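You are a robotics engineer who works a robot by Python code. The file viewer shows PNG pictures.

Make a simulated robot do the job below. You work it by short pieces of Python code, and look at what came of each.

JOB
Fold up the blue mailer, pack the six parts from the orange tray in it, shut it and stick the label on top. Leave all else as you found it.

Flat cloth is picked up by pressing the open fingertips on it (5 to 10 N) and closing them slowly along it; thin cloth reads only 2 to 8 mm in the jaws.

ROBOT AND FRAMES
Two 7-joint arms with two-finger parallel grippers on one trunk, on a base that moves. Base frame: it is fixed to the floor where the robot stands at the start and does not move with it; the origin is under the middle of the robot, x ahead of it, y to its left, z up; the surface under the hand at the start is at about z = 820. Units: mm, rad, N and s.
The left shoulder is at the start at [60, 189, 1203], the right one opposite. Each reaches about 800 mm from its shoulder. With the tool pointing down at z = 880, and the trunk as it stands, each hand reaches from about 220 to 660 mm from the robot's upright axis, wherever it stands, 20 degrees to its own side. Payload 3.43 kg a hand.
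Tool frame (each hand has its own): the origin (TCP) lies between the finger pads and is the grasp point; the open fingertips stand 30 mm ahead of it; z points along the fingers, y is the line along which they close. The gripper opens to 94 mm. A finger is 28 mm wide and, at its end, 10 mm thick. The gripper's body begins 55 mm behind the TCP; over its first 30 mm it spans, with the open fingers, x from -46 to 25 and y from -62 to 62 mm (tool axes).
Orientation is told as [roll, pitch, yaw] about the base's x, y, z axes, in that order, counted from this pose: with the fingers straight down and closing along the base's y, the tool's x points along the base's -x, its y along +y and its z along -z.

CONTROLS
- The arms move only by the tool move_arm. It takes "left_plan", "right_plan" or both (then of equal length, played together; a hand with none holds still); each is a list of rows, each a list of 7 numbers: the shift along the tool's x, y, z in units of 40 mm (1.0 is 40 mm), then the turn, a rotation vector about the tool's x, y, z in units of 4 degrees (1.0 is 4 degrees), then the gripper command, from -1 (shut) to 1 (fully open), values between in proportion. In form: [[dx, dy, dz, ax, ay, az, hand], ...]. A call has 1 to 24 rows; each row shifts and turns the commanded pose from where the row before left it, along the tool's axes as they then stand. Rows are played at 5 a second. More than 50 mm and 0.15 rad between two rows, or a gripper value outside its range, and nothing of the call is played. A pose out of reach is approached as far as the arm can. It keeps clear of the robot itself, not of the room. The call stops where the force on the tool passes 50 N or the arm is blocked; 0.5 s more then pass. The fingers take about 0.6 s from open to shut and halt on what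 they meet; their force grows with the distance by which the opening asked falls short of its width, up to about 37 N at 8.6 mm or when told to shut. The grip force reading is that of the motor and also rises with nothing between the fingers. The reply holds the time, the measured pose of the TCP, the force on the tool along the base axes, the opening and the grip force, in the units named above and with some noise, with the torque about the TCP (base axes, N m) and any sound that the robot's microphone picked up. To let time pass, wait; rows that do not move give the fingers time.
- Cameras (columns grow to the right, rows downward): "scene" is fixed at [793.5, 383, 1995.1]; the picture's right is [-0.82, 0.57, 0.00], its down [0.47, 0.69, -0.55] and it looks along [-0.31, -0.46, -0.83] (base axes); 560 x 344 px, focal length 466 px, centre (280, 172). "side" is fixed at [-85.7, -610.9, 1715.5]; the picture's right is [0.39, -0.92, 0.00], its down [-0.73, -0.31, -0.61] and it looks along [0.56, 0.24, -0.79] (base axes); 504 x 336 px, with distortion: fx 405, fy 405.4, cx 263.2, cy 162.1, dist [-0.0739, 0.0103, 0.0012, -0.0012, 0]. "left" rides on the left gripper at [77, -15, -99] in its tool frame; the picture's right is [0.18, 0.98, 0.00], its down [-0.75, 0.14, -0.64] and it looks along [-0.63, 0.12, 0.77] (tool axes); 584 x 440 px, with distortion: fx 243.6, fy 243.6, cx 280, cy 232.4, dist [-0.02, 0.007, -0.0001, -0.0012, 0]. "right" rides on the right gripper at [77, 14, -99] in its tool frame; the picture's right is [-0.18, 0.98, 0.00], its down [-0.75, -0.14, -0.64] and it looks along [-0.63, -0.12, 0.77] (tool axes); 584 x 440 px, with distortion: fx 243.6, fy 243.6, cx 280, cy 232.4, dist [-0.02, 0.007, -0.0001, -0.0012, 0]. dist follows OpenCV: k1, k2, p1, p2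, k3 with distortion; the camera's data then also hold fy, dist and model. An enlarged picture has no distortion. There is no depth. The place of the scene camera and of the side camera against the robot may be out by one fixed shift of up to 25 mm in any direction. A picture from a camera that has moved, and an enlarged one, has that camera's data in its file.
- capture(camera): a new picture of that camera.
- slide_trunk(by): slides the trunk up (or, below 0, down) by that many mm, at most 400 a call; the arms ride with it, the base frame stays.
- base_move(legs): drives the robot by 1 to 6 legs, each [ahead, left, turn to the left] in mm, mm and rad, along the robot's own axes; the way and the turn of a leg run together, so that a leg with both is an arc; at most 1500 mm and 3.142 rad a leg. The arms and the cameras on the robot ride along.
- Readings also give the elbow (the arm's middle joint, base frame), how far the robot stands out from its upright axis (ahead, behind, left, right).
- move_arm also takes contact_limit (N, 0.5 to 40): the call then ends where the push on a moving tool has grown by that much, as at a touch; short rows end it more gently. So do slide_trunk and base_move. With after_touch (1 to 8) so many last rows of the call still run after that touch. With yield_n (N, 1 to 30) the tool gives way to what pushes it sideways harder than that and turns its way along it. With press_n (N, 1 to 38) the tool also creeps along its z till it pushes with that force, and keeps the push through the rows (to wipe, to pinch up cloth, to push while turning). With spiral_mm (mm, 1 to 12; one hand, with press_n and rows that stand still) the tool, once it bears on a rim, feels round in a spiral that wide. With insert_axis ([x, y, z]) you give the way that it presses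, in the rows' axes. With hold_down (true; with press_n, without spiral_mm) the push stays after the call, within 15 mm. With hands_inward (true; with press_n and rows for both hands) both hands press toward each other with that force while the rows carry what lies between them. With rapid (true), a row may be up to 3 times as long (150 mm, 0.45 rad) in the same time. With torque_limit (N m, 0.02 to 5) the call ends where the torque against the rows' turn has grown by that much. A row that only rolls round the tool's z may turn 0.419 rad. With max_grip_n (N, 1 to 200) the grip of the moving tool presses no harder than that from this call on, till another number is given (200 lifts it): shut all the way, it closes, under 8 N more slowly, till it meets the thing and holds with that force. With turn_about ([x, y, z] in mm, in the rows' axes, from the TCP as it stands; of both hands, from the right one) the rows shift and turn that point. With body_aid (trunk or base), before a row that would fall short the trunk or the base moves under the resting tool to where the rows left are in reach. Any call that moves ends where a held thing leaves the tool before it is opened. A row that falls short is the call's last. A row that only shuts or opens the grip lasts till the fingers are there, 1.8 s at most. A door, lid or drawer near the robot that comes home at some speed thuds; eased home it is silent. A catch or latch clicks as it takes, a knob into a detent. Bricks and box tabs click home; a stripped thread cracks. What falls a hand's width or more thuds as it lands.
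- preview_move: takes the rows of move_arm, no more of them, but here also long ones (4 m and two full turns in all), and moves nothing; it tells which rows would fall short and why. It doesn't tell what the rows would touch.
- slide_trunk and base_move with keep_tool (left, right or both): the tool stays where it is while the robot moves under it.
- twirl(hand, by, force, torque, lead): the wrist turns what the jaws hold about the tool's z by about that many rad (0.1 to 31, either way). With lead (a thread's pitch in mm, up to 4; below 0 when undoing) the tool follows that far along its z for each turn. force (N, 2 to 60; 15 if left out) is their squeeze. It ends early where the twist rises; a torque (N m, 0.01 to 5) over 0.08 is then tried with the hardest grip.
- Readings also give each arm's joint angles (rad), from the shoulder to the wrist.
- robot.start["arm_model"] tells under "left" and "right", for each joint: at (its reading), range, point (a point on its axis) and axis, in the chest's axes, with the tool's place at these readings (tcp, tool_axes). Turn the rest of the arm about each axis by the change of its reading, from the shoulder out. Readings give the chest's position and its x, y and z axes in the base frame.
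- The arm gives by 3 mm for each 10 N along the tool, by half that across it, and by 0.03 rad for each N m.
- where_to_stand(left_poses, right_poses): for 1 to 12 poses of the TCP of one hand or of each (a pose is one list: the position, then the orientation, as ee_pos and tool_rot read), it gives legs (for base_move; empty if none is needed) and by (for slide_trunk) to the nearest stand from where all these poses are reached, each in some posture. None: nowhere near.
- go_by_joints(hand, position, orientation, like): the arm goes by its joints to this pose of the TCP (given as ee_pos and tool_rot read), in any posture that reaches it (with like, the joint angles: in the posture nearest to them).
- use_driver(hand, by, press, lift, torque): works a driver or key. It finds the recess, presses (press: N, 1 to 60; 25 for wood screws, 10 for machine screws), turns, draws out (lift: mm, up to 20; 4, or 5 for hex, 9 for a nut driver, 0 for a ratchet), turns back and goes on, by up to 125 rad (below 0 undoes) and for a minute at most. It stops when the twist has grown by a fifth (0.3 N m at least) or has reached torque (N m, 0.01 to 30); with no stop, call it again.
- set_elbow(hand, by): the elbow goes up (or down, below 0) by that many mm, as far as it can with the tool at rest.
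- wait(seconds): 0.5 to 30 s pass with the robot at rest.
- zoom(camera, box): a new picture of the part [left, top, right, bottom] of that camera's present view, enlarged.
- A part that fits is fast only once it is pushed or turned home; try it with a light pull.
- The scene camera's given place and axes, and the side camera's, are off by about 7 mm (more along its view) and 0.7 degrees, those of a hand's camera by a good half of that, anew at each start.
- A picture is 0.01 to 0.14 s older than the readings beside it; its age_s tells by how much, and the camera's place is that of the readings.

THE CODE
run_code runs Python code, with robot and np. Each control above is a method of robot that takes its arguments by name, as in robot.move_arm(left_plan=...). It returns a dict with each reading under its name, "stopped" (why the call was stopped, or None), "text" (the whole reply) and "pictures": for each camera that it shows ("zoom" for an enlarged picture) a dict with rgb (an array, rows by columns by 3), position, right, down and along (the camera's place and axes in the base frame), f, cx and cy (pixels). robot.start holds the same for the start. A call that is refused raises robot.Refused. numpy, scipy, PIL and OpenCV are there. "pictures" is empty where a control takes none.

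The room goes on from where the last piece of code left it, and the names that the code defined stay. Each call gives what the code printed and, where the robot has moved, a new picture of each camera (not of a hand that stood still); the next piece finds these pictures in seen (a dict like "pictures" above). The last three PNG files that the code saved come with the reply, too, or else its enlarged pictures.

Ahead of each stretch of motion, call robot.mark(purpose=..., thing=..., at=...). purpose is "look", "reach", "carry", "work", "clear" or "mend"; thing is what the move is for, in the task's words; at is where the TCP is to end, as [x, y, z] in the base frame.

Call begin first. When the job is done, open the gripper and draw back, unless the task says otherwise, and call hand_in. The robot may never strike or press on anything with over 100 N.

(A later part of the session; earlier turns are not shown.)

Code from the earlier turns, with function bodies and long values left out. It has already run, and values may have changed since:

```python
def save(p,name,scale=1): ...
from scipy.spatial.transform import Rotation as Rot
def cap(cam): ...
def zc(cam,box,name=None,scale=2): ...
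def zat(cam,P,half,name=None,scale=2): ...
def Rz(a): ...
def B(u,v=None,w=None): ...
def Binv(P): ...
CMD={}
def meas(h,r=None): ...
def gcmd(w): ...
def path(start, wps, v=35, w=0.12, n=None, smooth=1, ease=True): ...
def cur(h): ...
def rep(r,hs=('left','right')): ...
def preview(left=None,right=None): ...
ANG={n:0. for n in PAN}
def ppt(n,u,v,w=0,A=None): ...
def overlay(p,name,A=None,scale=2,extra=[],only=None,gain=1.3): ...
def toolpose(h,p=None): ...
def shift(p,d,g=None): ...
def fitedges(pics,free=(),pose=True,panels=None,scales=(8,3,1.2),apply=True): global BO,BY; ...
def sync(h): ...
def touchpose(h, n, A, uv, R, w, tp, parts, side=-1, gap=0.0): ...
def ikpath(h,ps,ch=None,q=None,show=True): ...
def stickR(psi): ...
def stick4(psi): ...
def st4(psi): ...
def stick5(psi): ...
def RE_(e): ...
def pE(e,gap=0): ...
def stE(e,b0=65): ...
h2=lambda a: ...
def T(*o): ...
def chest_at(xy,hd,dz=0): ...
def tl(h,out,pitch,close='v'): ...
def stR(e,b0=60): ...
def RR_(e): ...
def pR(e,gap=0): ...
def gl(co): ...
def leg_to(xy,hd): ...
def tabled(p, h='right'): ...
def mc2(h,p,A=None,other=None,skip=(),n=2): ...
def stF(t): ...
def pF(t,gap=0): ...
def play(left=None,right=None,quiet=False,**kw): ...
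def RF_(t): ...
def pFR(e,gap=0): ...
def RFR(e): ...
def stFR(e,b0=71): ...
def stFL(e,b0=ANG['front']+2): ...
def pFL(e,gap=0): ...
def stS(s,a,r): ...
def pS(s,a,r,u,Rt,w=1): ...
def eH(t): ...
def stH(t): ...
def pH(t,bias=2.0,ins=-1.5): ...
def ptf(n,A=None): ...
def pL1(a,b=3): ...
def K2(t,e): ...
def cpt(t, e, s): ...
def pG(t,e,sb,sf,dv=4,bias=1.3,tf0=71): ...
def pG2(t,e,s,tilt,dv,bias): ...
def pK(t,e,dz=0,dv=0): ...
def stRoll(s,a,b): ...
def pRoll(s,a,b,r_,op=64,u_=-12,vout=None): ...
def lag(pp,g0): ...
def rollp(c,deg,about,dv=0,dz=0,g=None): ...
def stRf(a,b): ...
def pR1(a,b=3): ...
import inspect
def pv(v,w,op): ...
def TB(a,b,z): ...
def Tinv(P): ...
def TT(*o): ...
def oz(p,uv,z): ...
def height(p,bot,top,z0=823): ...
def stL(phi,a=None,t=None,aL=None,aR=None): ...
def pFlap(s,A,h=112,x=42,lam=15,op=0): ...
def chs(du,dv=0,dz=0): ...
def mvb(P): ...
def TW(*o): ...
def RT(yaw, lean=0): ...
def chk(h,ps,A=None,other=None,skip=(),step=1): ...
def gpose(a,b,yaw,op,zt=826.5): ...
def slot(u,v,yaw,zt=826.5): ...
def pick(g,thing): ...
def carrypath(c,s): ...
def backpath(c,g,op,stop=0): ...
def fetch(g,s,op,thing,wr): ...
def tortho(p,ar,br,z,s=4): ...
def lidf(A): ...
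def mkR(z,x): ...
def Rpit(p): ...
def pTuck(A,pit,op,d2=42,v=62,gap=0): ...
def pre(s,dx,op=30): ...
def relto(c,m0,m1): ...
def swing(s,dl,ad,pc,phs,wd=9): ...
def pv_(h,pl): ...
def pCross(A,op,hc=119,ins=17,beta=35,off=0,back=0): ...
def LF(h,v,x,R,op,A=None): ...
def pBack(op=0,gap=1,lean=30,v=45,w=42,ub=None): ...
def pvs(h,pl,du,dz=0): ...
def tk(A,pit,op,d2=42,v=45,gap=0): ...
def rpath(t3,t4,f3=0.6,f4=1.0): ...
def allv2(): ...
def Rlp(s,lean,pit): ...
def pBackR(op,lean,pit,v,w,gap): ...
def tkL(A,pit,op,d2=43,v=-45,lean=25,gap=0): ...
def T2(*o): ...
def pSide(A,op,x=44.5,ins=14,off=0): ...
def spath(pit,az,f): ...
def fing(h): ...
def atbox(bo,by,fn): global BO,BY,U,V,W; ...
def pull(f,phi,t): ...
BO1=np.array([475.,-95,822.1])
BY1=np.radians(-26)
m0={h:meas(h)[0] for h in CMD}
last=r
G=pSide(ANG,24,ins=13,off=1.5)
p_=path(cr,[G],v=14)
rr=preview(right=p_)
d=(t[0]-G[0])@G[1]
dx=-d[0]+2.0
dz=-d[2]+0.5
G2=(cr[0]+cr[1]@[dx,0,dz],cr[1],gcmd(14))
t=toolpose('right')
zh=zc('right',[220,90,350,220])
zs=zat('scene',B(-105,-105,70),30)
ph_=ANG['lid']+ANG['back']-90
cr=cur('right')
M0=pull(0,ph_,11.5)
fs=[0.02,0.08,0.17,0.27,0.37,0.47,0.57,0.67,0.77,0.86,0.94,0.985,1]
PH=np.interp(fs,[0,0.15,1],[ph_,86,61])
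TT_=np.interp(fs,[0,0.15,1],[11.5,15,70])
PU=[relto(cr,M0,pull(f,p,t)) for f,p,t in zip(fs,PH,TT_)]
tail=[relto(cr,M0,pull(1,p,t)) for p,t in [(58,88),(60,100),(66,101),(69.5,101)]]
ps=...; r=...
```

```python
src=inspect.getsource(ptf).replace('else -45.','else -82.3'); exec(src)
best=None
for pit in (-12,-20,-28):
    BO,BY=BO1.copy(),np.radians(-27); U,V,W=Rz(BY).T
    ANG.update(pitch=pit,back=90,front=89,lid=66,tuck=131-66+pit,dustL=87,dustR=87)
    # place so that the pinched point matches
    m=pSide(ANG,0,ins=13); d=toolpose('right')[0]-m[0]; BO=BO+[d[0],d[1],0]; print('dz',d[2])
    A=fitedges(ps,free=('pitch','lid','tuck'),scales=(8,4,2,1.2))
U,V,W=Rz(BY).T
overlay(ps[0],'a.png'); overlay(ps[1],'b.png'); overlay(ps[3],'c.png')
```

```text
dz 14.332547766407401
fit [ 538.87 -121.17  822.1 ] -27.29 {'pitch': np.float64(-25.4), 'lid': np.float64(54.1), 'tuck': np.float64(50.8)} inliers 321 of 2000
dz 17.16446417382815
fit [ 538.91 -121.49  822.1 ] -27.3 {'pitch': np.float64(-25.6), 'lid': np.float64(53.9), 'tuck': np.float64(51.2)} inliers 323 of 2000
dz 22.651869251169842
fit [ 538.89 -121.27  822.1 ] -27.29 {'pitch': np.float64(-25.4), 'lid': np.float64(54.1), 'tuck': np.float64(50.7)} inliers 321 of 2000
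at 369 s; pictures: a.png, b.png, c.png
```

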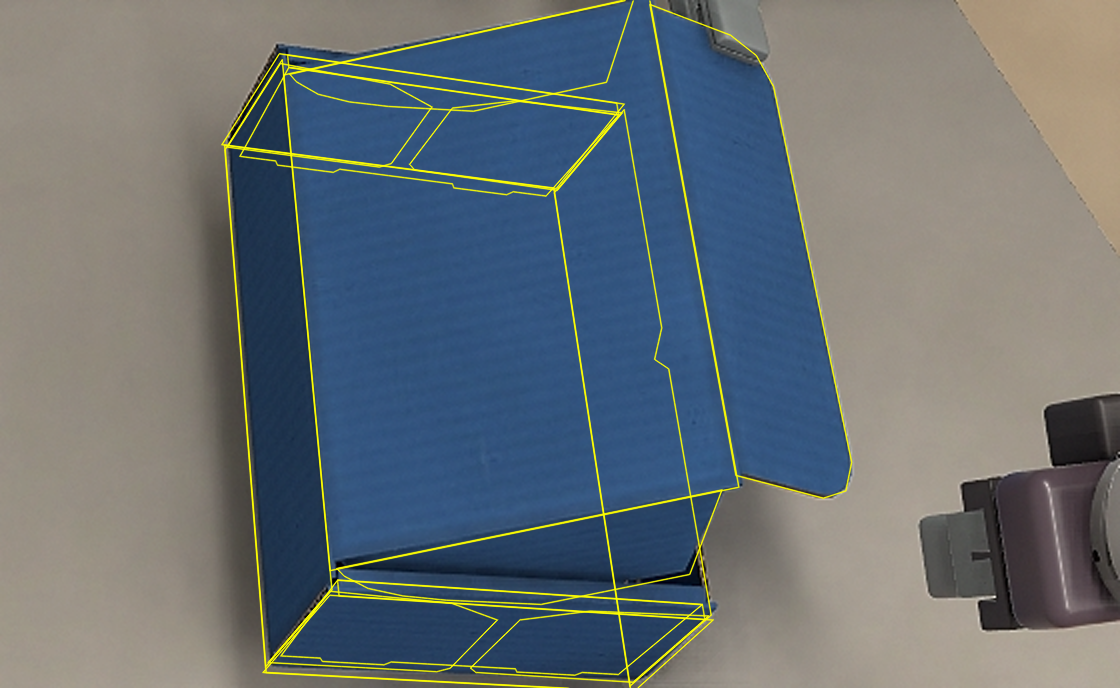

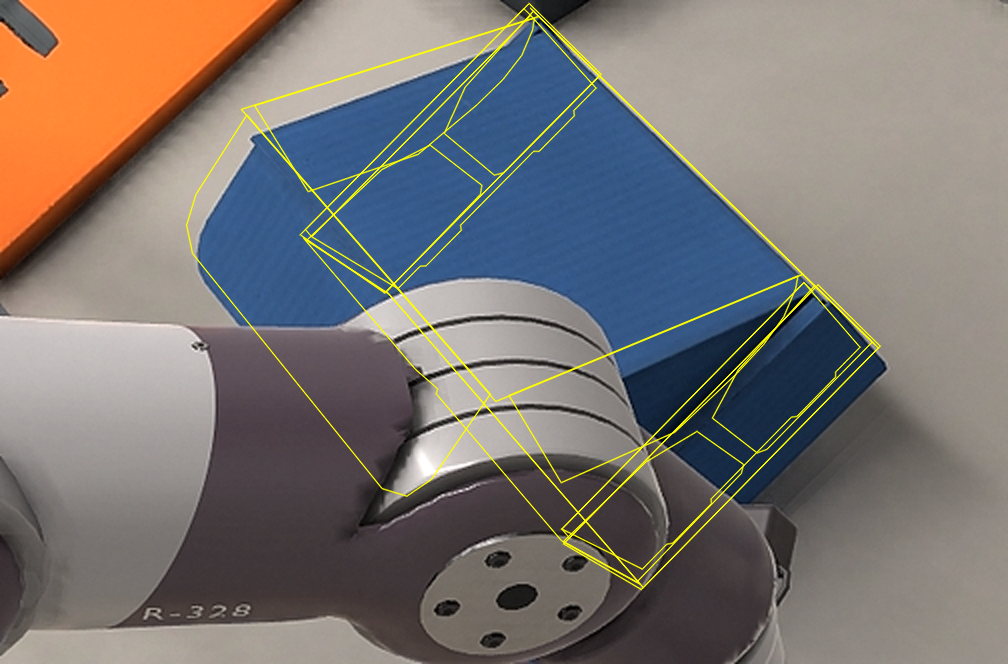

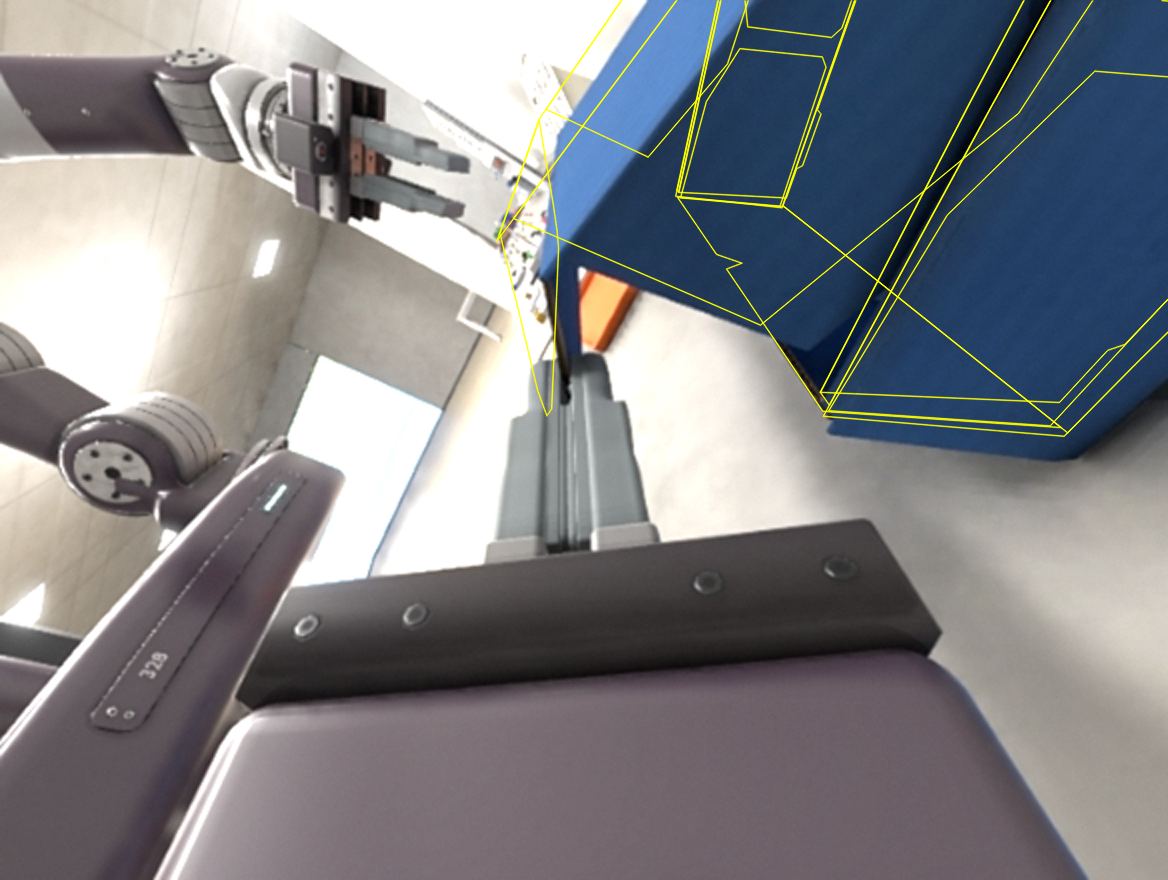

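```python
BO=np.array([522,-114,822.1]); BY=np.radians(-27.3); U,V,W=Rz(BY).T
ANG.update(pitch=-21,lid=58,tuck=52)
m=pSide(ANG,0,ins=13,x=42); d=toolpose('right')[0]-m[0]; BO=BO+[d[0],d[1],0]; print(d)
A=fitedges(ps,free=('pitch','lid','tuck'),scales=(3,2,1.2)); U,V,W=Rz(BY).T
overlay(ps[1],'b.png')
zl=zat('left',B(-60,40,40),70,'a.png'); zr_=zc('right',[360,120,460,230],'c.png',2)
```

```text
[ 2.38 -8.96 -5.95]
fit [ 532.37 -123.51  822.1 ] -27.09 {'pitch': np.float64(-23.7), 'lid': np.float64(58.8), 'tuck': np.float64(48.2)} inliers 356 of 2002
at 369 s; pictures: b.png, a.png, c.png
```

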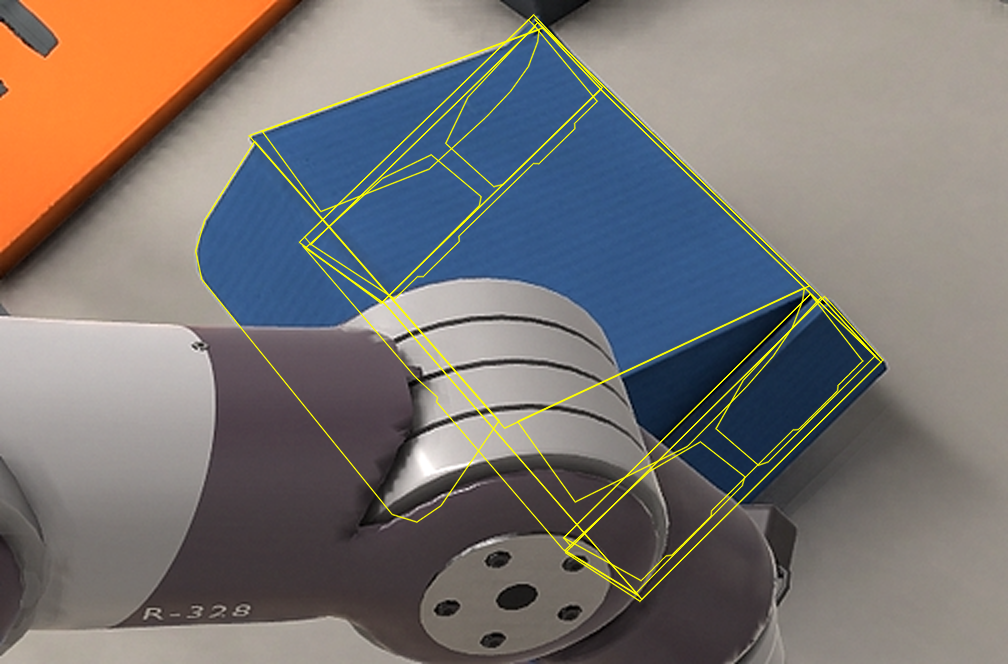

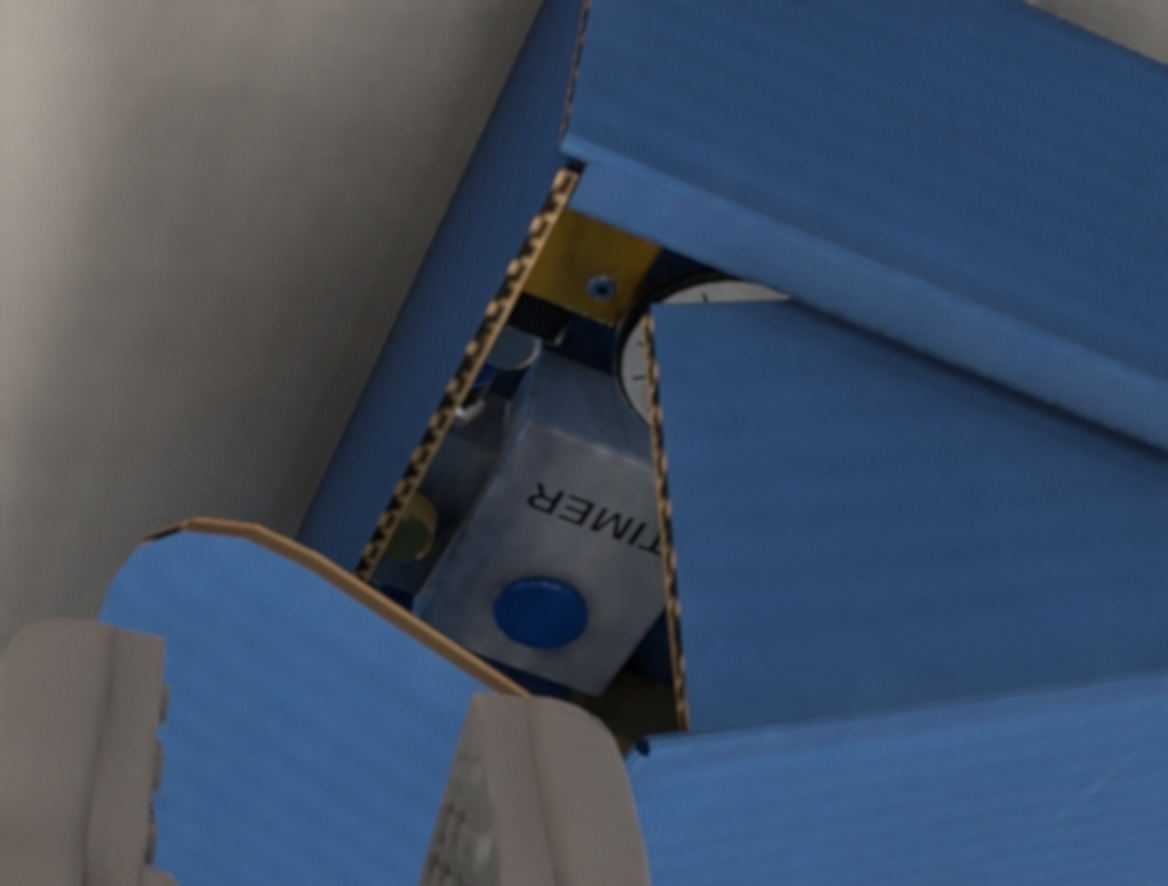

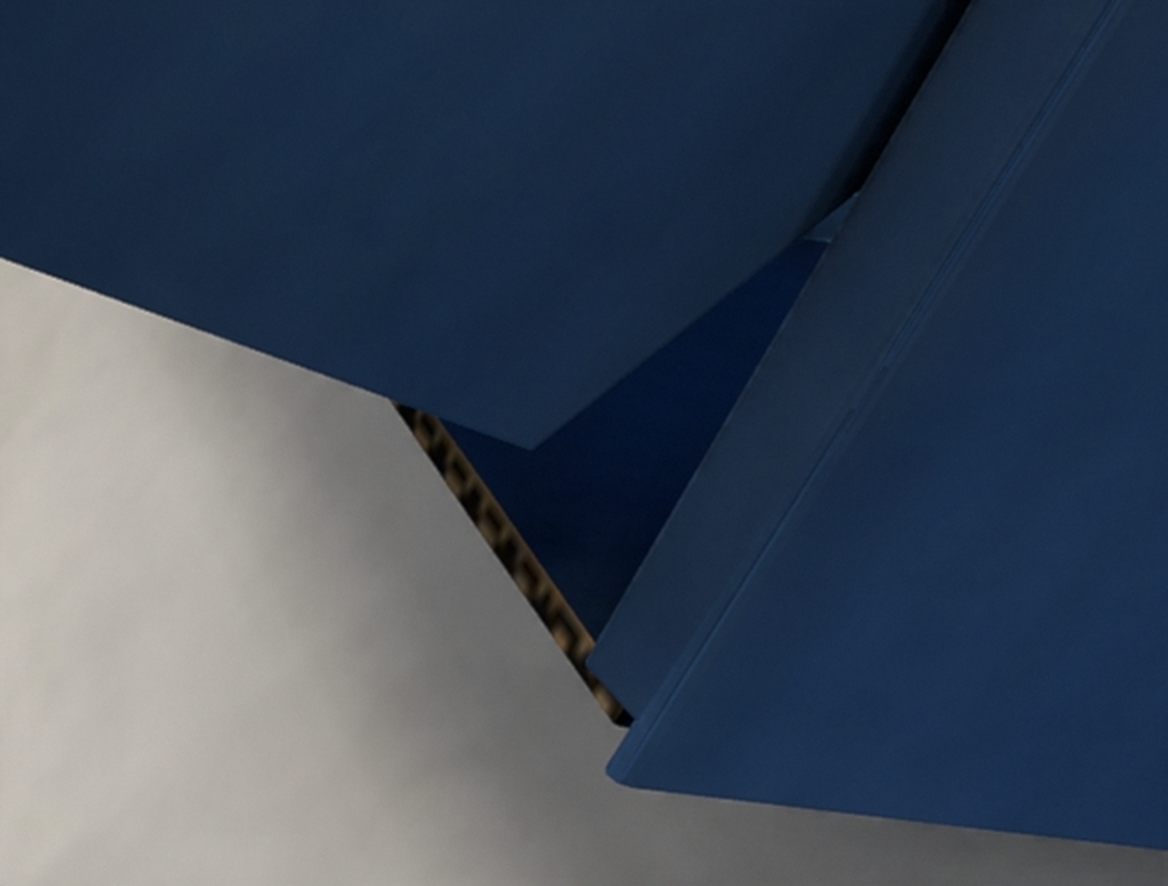

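```python
BO=BO-1.5*V
C0=ppt('lid',313.47,0,-0.75); H0=ppt('lid',154.45,0,-0.75); print(Binv(C0),Binv(H0))
ph_t=np.degrees(np.arctan2(-(C0-H0)@U,(C0-H0)@W)); ph_f=np.degrees(np.arccos((C0[2]-822.1-72.15)/159.02)); dirT=ph_t+ANG['tuck']; print(ph_t,ph_f,dirT)
from scipy.optimize import brentq
def tipstate(ph):
    # lid at world angle ph about the fixed tuck crease; returns (BO, angles)
    A=dict(ANG); Hh=C0+159.02*(np.sin(np.radians(ph))*U-np.cos(np.radians(ph))*W)
    def f(p): A['pitch']=p; return ppt('back',154.45,0,-0.75,A)[2]-Hh[2]
    A['pitch']=brentq(f,-40,0) if f(0)<0 else 0
    A['lid']=ph+A['pitch']+90-A['back']; A['tuck']=dirT-ph
    d=Hh-ppt('back',154.45,0,-0.75,A); return BO+[d[0],d[1],0],A
def pLid(A,h=18,v=25,lean=20,pit=8,gap=0,op=6):
    return touchpose('left','lid',A,(154.45+h,v),Rlp(1,lean,pit),op,(14,-op/2-10,30),('f+','F+','f-','F-'),gap=gap)
SQ=[tipstate(p) for p in np.linspace(ph_t,ph_f,7)]
LPp=[atbox(bo,BY,lambda:pLid(A,h=22,pit=np.interp(i,[0,6],[14,8]))) for i,(bo,A) in enumerate(SQ)]
for (bo,A),p in zip(SQ,LPp): print(bo.round(0),round(A['pitch'],1),round(A['lid'],1),Binv(p[0]).round(0),atbox(bo,BY,lambda:mc2('left',p,A,cur('right'),n=5)))
cl=cur('left'); ap=path(cl,[(LPp[0][0]+35*W+25*V-15*U,LPp[0][1],gcmd(6)),shift(LPp[0],10*W)],v=32)
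print([mc2('left',p,None,cur('right'),n=1) for p in ap]); print(pv_('left',ap+LPp)); ikpath('left',ap[-1:]+LPp[::3]);
```

```text
[-119.47   -0.    152.65] [ 38.16  -0.   131.71]
82.4364941823785 59.58905587595355 130.64642266111602
[ 532. -125.  822.] -23.7 58.8 [ 21.  22. 170.] f-/lid 1 f+/lid 6 f+/back 8 f-/back 13 F-/lid 20
[ 521. -119.  822.] -18.9 59.7 [ 20.  22. 161.] f-/lid 1 f+/lid 7 f+/back 9 f-/back 14 F-/lid 19
[ 511. -114.  822.] -14.6 60.2 [ 19.  22. 152.] f-/lid 1 f+/lid 7 f+/back 10 f-/back 14 F-/lid 19
[ 501. -109.  822.] -10.6 60.5 [ 17.  22. 143.] f-/lid 1 f+/lid 8 f+/back 11 f-/back 14 F-/lid 18
[ 492. -105.  822.] -6.8 60.4 [ 14.  22. 134.] f-/lid 1 f+/lid 9 f+/back 12 f-/back 15 F-/lid 17
[ 483. -100.  822.] -3.3 60.1 [ 11.  22. 126.] f-/lid 1 f+/lid 10 f+/back 13 f-/back 15 F-/lid 16
[475. -96. 822.] 0 59.6 [  7.  22. 118.] f-/lid 1 f+/lid 10 f+/back 14 F-/lid 15 f-/back 16
['table 186', 'table 184', 'table 182', 'f-/lid 28', 'f-/lid 28', 'f-/lid 29', 'table 174', 'f-/lid 29', 'f-/lid 20', 'f-/lid 10']
every row is in reach
   [ 21.  22. 180.] [-0.35  0.99  0.25  0.89 -2.68 -0.8   1.32] 0.0
   [ 21.  22. 170.] [-0.35  1.01  0.25  0.88 -2.67 -0.78  1.31] 0.0
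   [ 17.  22. 143.] [-0.35  1.09  0.23  0.83 -2.68 -0.82  1.33] 0.0
   [  7.  22. 118.] [-0.35  1.15  0.23  0.81 -2.68 -0.84  1.35] 0.0
at 369 s; pictures: scene, side
```

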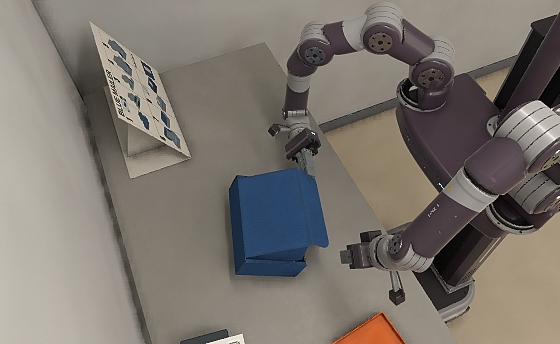

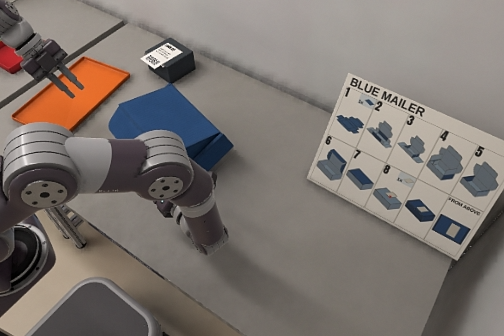

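```python
LPp=[atbox(bo,BY,lambda:pLid(A,h=22,lean=24,pit=np.interp(i,[0,6],[14,8]))) for i,(bo,A) in enumerate(SQ)]
ap=path(cl,[(LPp[0][0]+48*W+30*V-15*U,LPp[0][1],gcmd(6)),shift(LPp[0],12*W)],v=32)
pl=ap+[shift(LPp[0],3*W)]+LPp[1:]
rr=preview(left=pl)
if 'every row' in rr['text']:
    robot.mark(purpose='mend',thing="blue mailer: press its rear down onto the table",at=[float(a) for a in pl[-1][0]])
    r=play(left=pl); print(r['right_force'],r['right_ft_torque'])
    BO=SQ[-1][0].copy(); ANG.update(SQ[-1][1])
    ps=allv2()
    A=fitedges(ps,free=('pitch','lid','tuck'),scales=(5,3,1.2)); U,V,W=Rz(BY).T
    overlay(ps[0],'a.png'); overlay(ps[2],'b.png'); overlay(ps[3],'c.png')
```

```text
every row is in reach
t 372.5 stopped: None {"left joints allow a turn about the tool's z of": [4.363, -1.745], 'stops so far': '3, the hardest at 70 N'}
  left P [ 549.4 -107.4  942.7] cmd-P [-0.38  1.11 -2.67] dR 0.2 F [0.4, -1.4, 4.7] T [-0.01, 0.03, -0.01] w 7.1 0.1 q [-0.33  1.15  0.22  0.84 -2.58 -0.85  1.24]
[0.5, 0.0, -2.8] [0.05, 0.34, -0.08]
fit [ 477.17 -104.1   822.1 ] -26.28 {'pitch': np.float64(-1.2), 'lid': np.float64(60.6), 'tuck': np.float64(67.3)} inliers 251 of 1909
at 373 s; pictures: scene, left, side, a.png, b.png, c.png
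```

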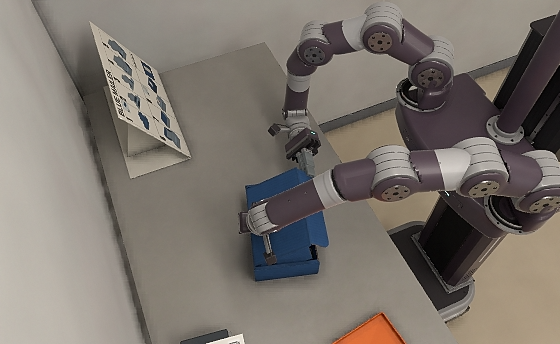

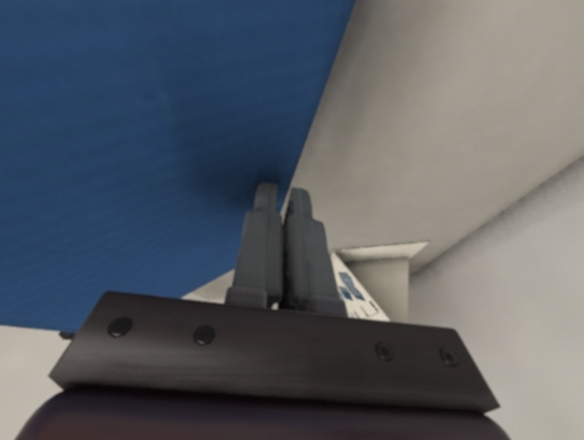

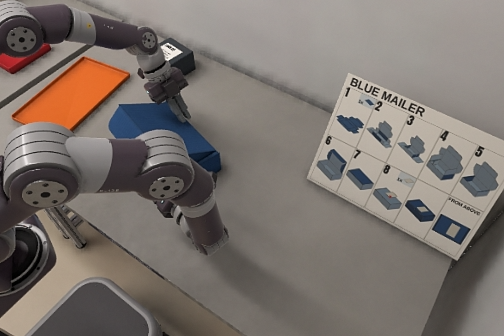

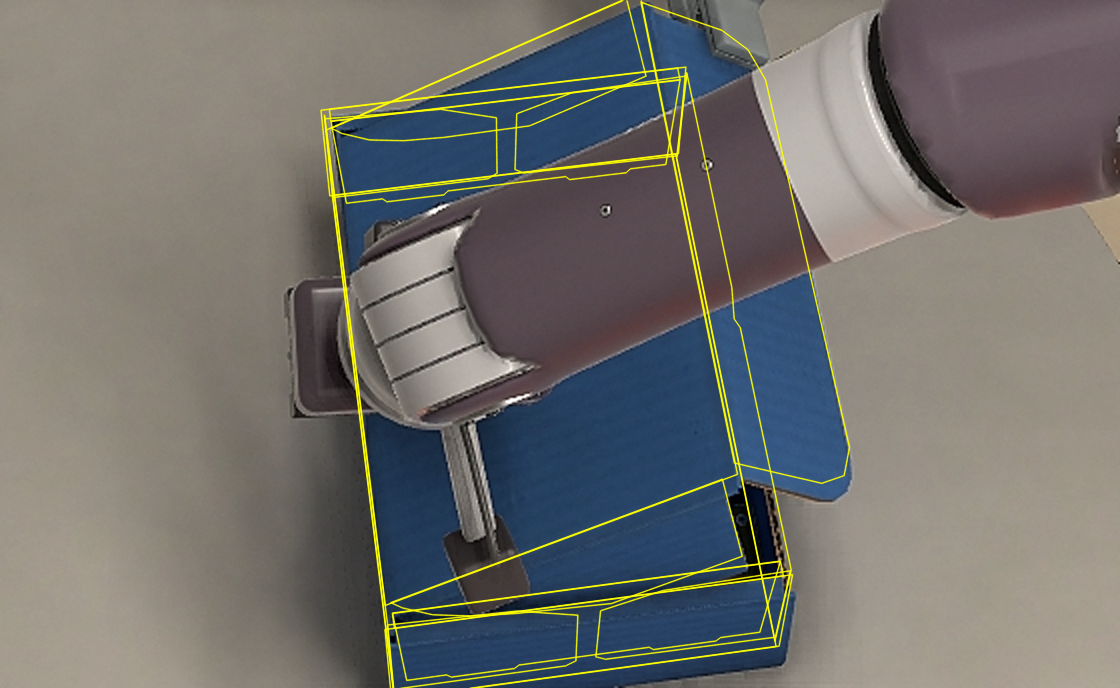

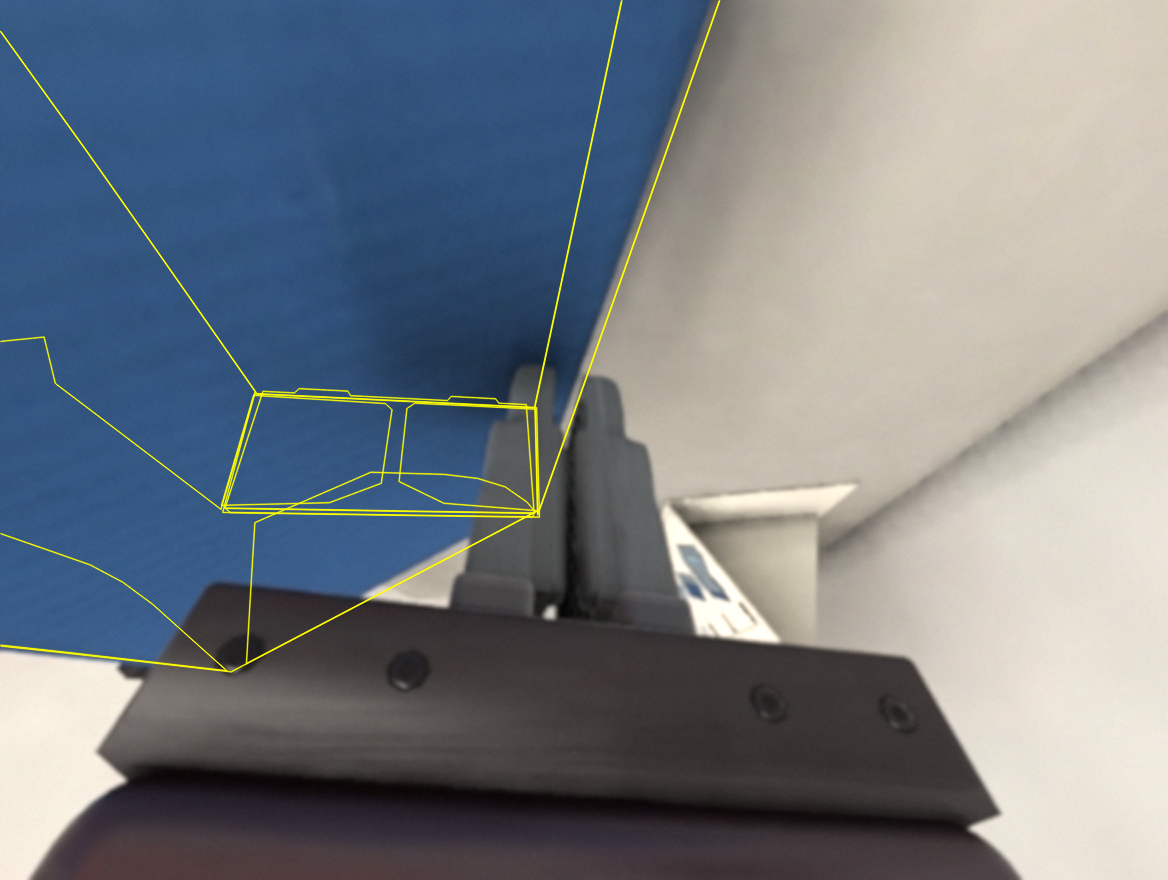

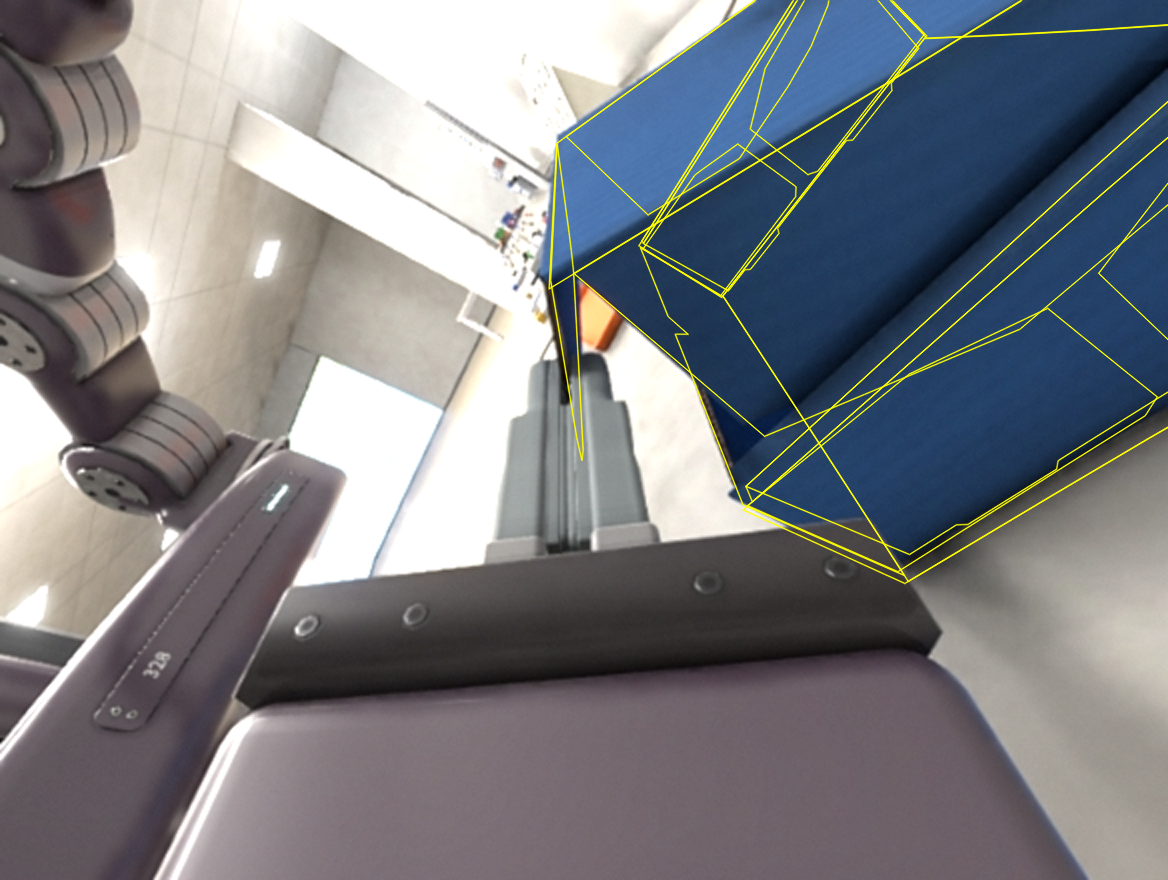

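```python
BO=np.array([476.,-96,822.1]); BY=np.radians(-27); U,V,W=Rz(BY).T; ANG.update(pitch=-0.3,roll=0.0,lid=60,tuck=70,front=89,back=90)
ps=[zat('scene',B(0,0,70),75),zat('side',B(0,0,70),75),cap('left'),cap('right'),zc('right',[250,110,490,300])]
A=fitedges(ps,free=('pitch','roll','lid','tuck'),scales=(2.5,1.2)); A=fitedges(ps,free=('pitch','roll','lid','tuck','back','front'),scales=(1.2,0.8)); U,V,W=Rz(BY).T
overlay(ps[0],'a.png'); overlay(ps[1],'b.png'); overlay(ps[4],'c.png',extra=fing('right'))
m=pSide(ANG,0,ins=13); t=toolpose('right'); print((t[0]-m[0])@m[1],np.degrees(Rot.from_matrix(m[1].T@t[1]).as_rotvec()))
```

```text
fit [478.38 -97.94 822.1 ] -26.38 {'pitch': np.float64(-1.1), 'roll': np.float64(-0.2), 'lid': np.float64(60.8), 'tuck': np.float64(68.8)} inliers 275 of 2153
fit [476.95 -98.2  822.1 ] -26.56 {'pitch': np.float64(0.4), 'roll': np.float64(-0.2), 'lid': np.float64(59.9), 'tuck': np.float64(69.1), 'back': np.float64(91.3), 'front': np.float64(87.2)} inliers 231 of 1973
[ 2.16 -0.77  0.96] [ 0.54 -0.38 -0.73]
at 373 s; pictures: a.png, b.png, c.png
```

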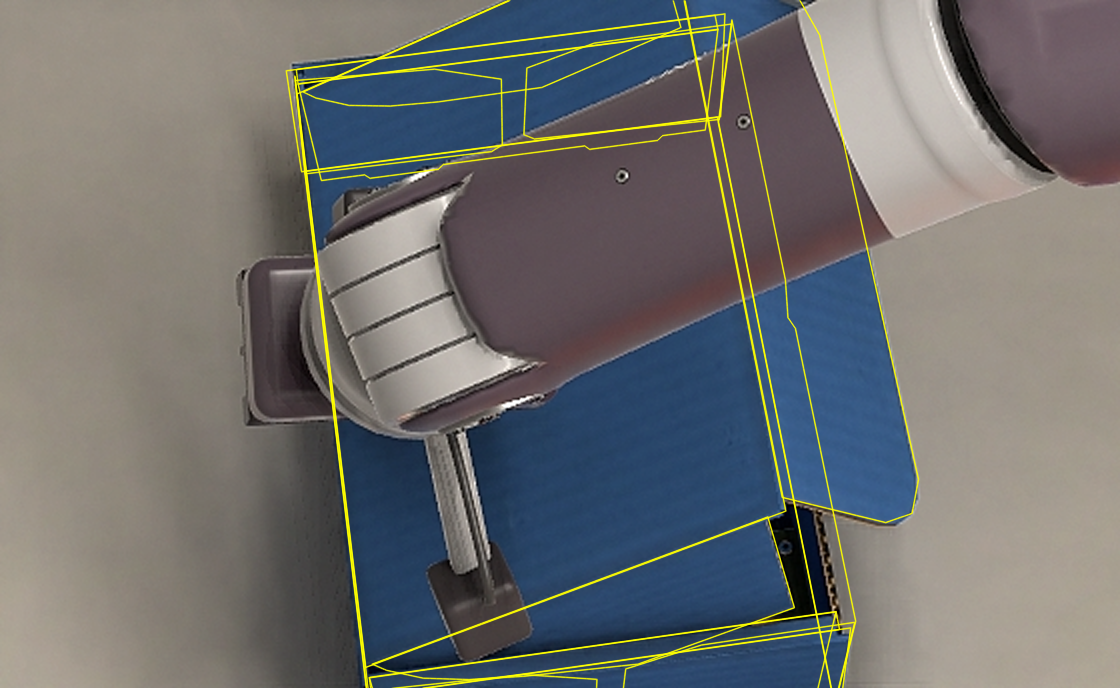

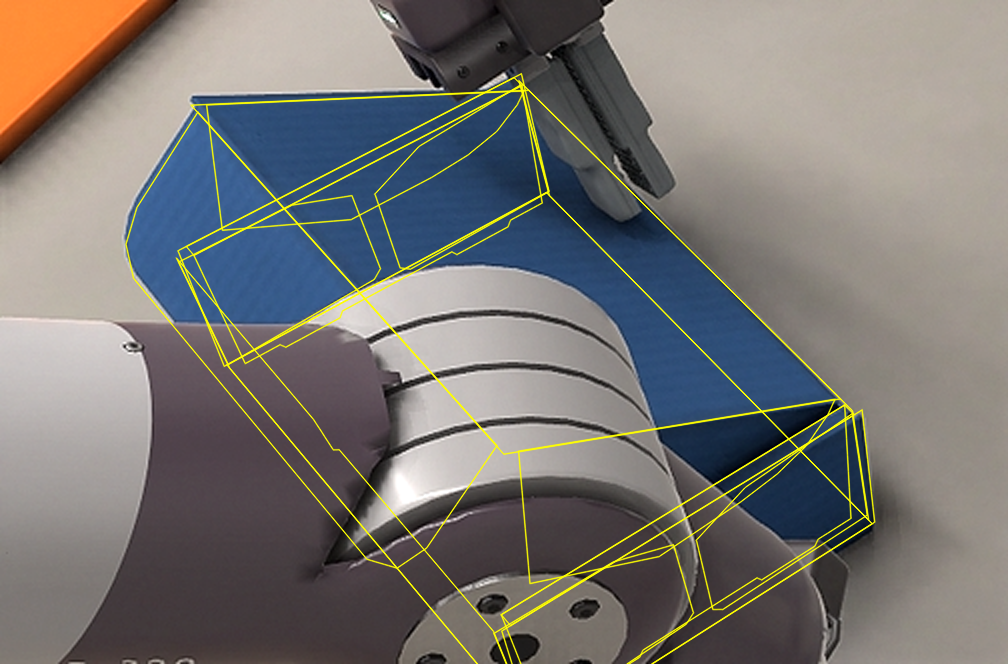

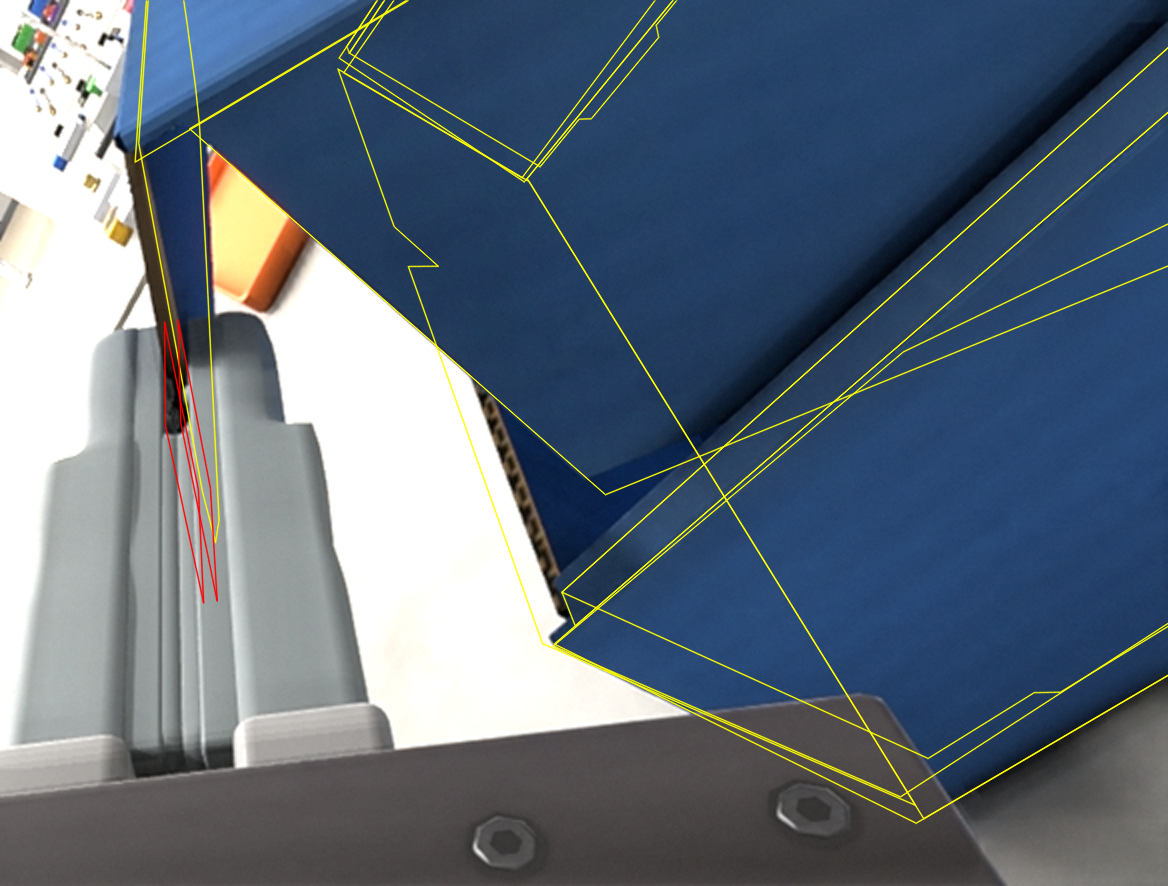

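```python
ANG.update(front=91.8,pitch=0,roll=0); ph_=ANG['lid']+ANG['back']-90; t_=ANG['tuck']; print(ph_,t_)
cr=cur('right'); M0=pSide(ANG,0,ins=13)
def ins_(ph,t,du=0): return shift(relto(cr,M0,pSide(stL(ph,t=t),0,ins=13)),du*U)
rows=[ins_(ph_,t,du) for t,du in [(72,0),(78,0),(85,0.5),(92,1),(97,1.5),(100,2),(101,2)]]
print(pv_('right',rows+[ins_(66,102,3),ins_(69.5,102,3)]))
robot.mark(purpose='work',thing="blue mailer: tuck the lid's flap in behind the front wall",at=[float(a) for a in rows[-1][0]])
r=play(right=rows); print(r['left_force'])
ANG['tuck']=101; BO=BO+1*U
ps=[zat('scene',B(0,0,70),75),zat('side',B(0,0,70),75),cap('left'),cap('right'),zc('right',[250,110,410,270])]
A=fitedges(ps,free=('pitch','lid','tuck','back','front'),scales=(2,1.2,0.8)); U,V,W=Rz(BY).T
save(ps[4],'c.png',2); overlay(ps[4],'b.png',only=['tuck','front','dustR','outR']); z=zat('scene',B(-75,90,90),22); overlay(z,'a.png',only=['tuck','front','lid','outL'])
```

```text
61.22674666168547 69.08489588638837
every row is in reach
t 374.4 stopped: None {"right joints allow a turn about the tool's z of": [5.76, -0.349], 'stops so far': '3, the hardest at 70 N'}
  right P [ 354.4 -178.2  933.3] cmd-P [ 2.68  1.04 -1.09] dR 0.8 F [-1.0, -0.8, -2.8] T [0.01, 0.59, -0.04] w 1.8 36.9 q [ 0.58  1.04  0.81  1.15 -1.9  -1.61 -2.7 ]
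[0.5, 0.6, 2.9]
fit [475.42 -97.54 822.1 ] -26.47 {'pitch': np.float64(1.4), 'lid': np.float64(60.2), 'tuck': np.float64(99.7), 'back': np.float64(92.5), 'front': np.float64(91.1)} inliers 237 of 2074
at 374 s; pictures: scene, right, side, c.png, b.png, a.png
```

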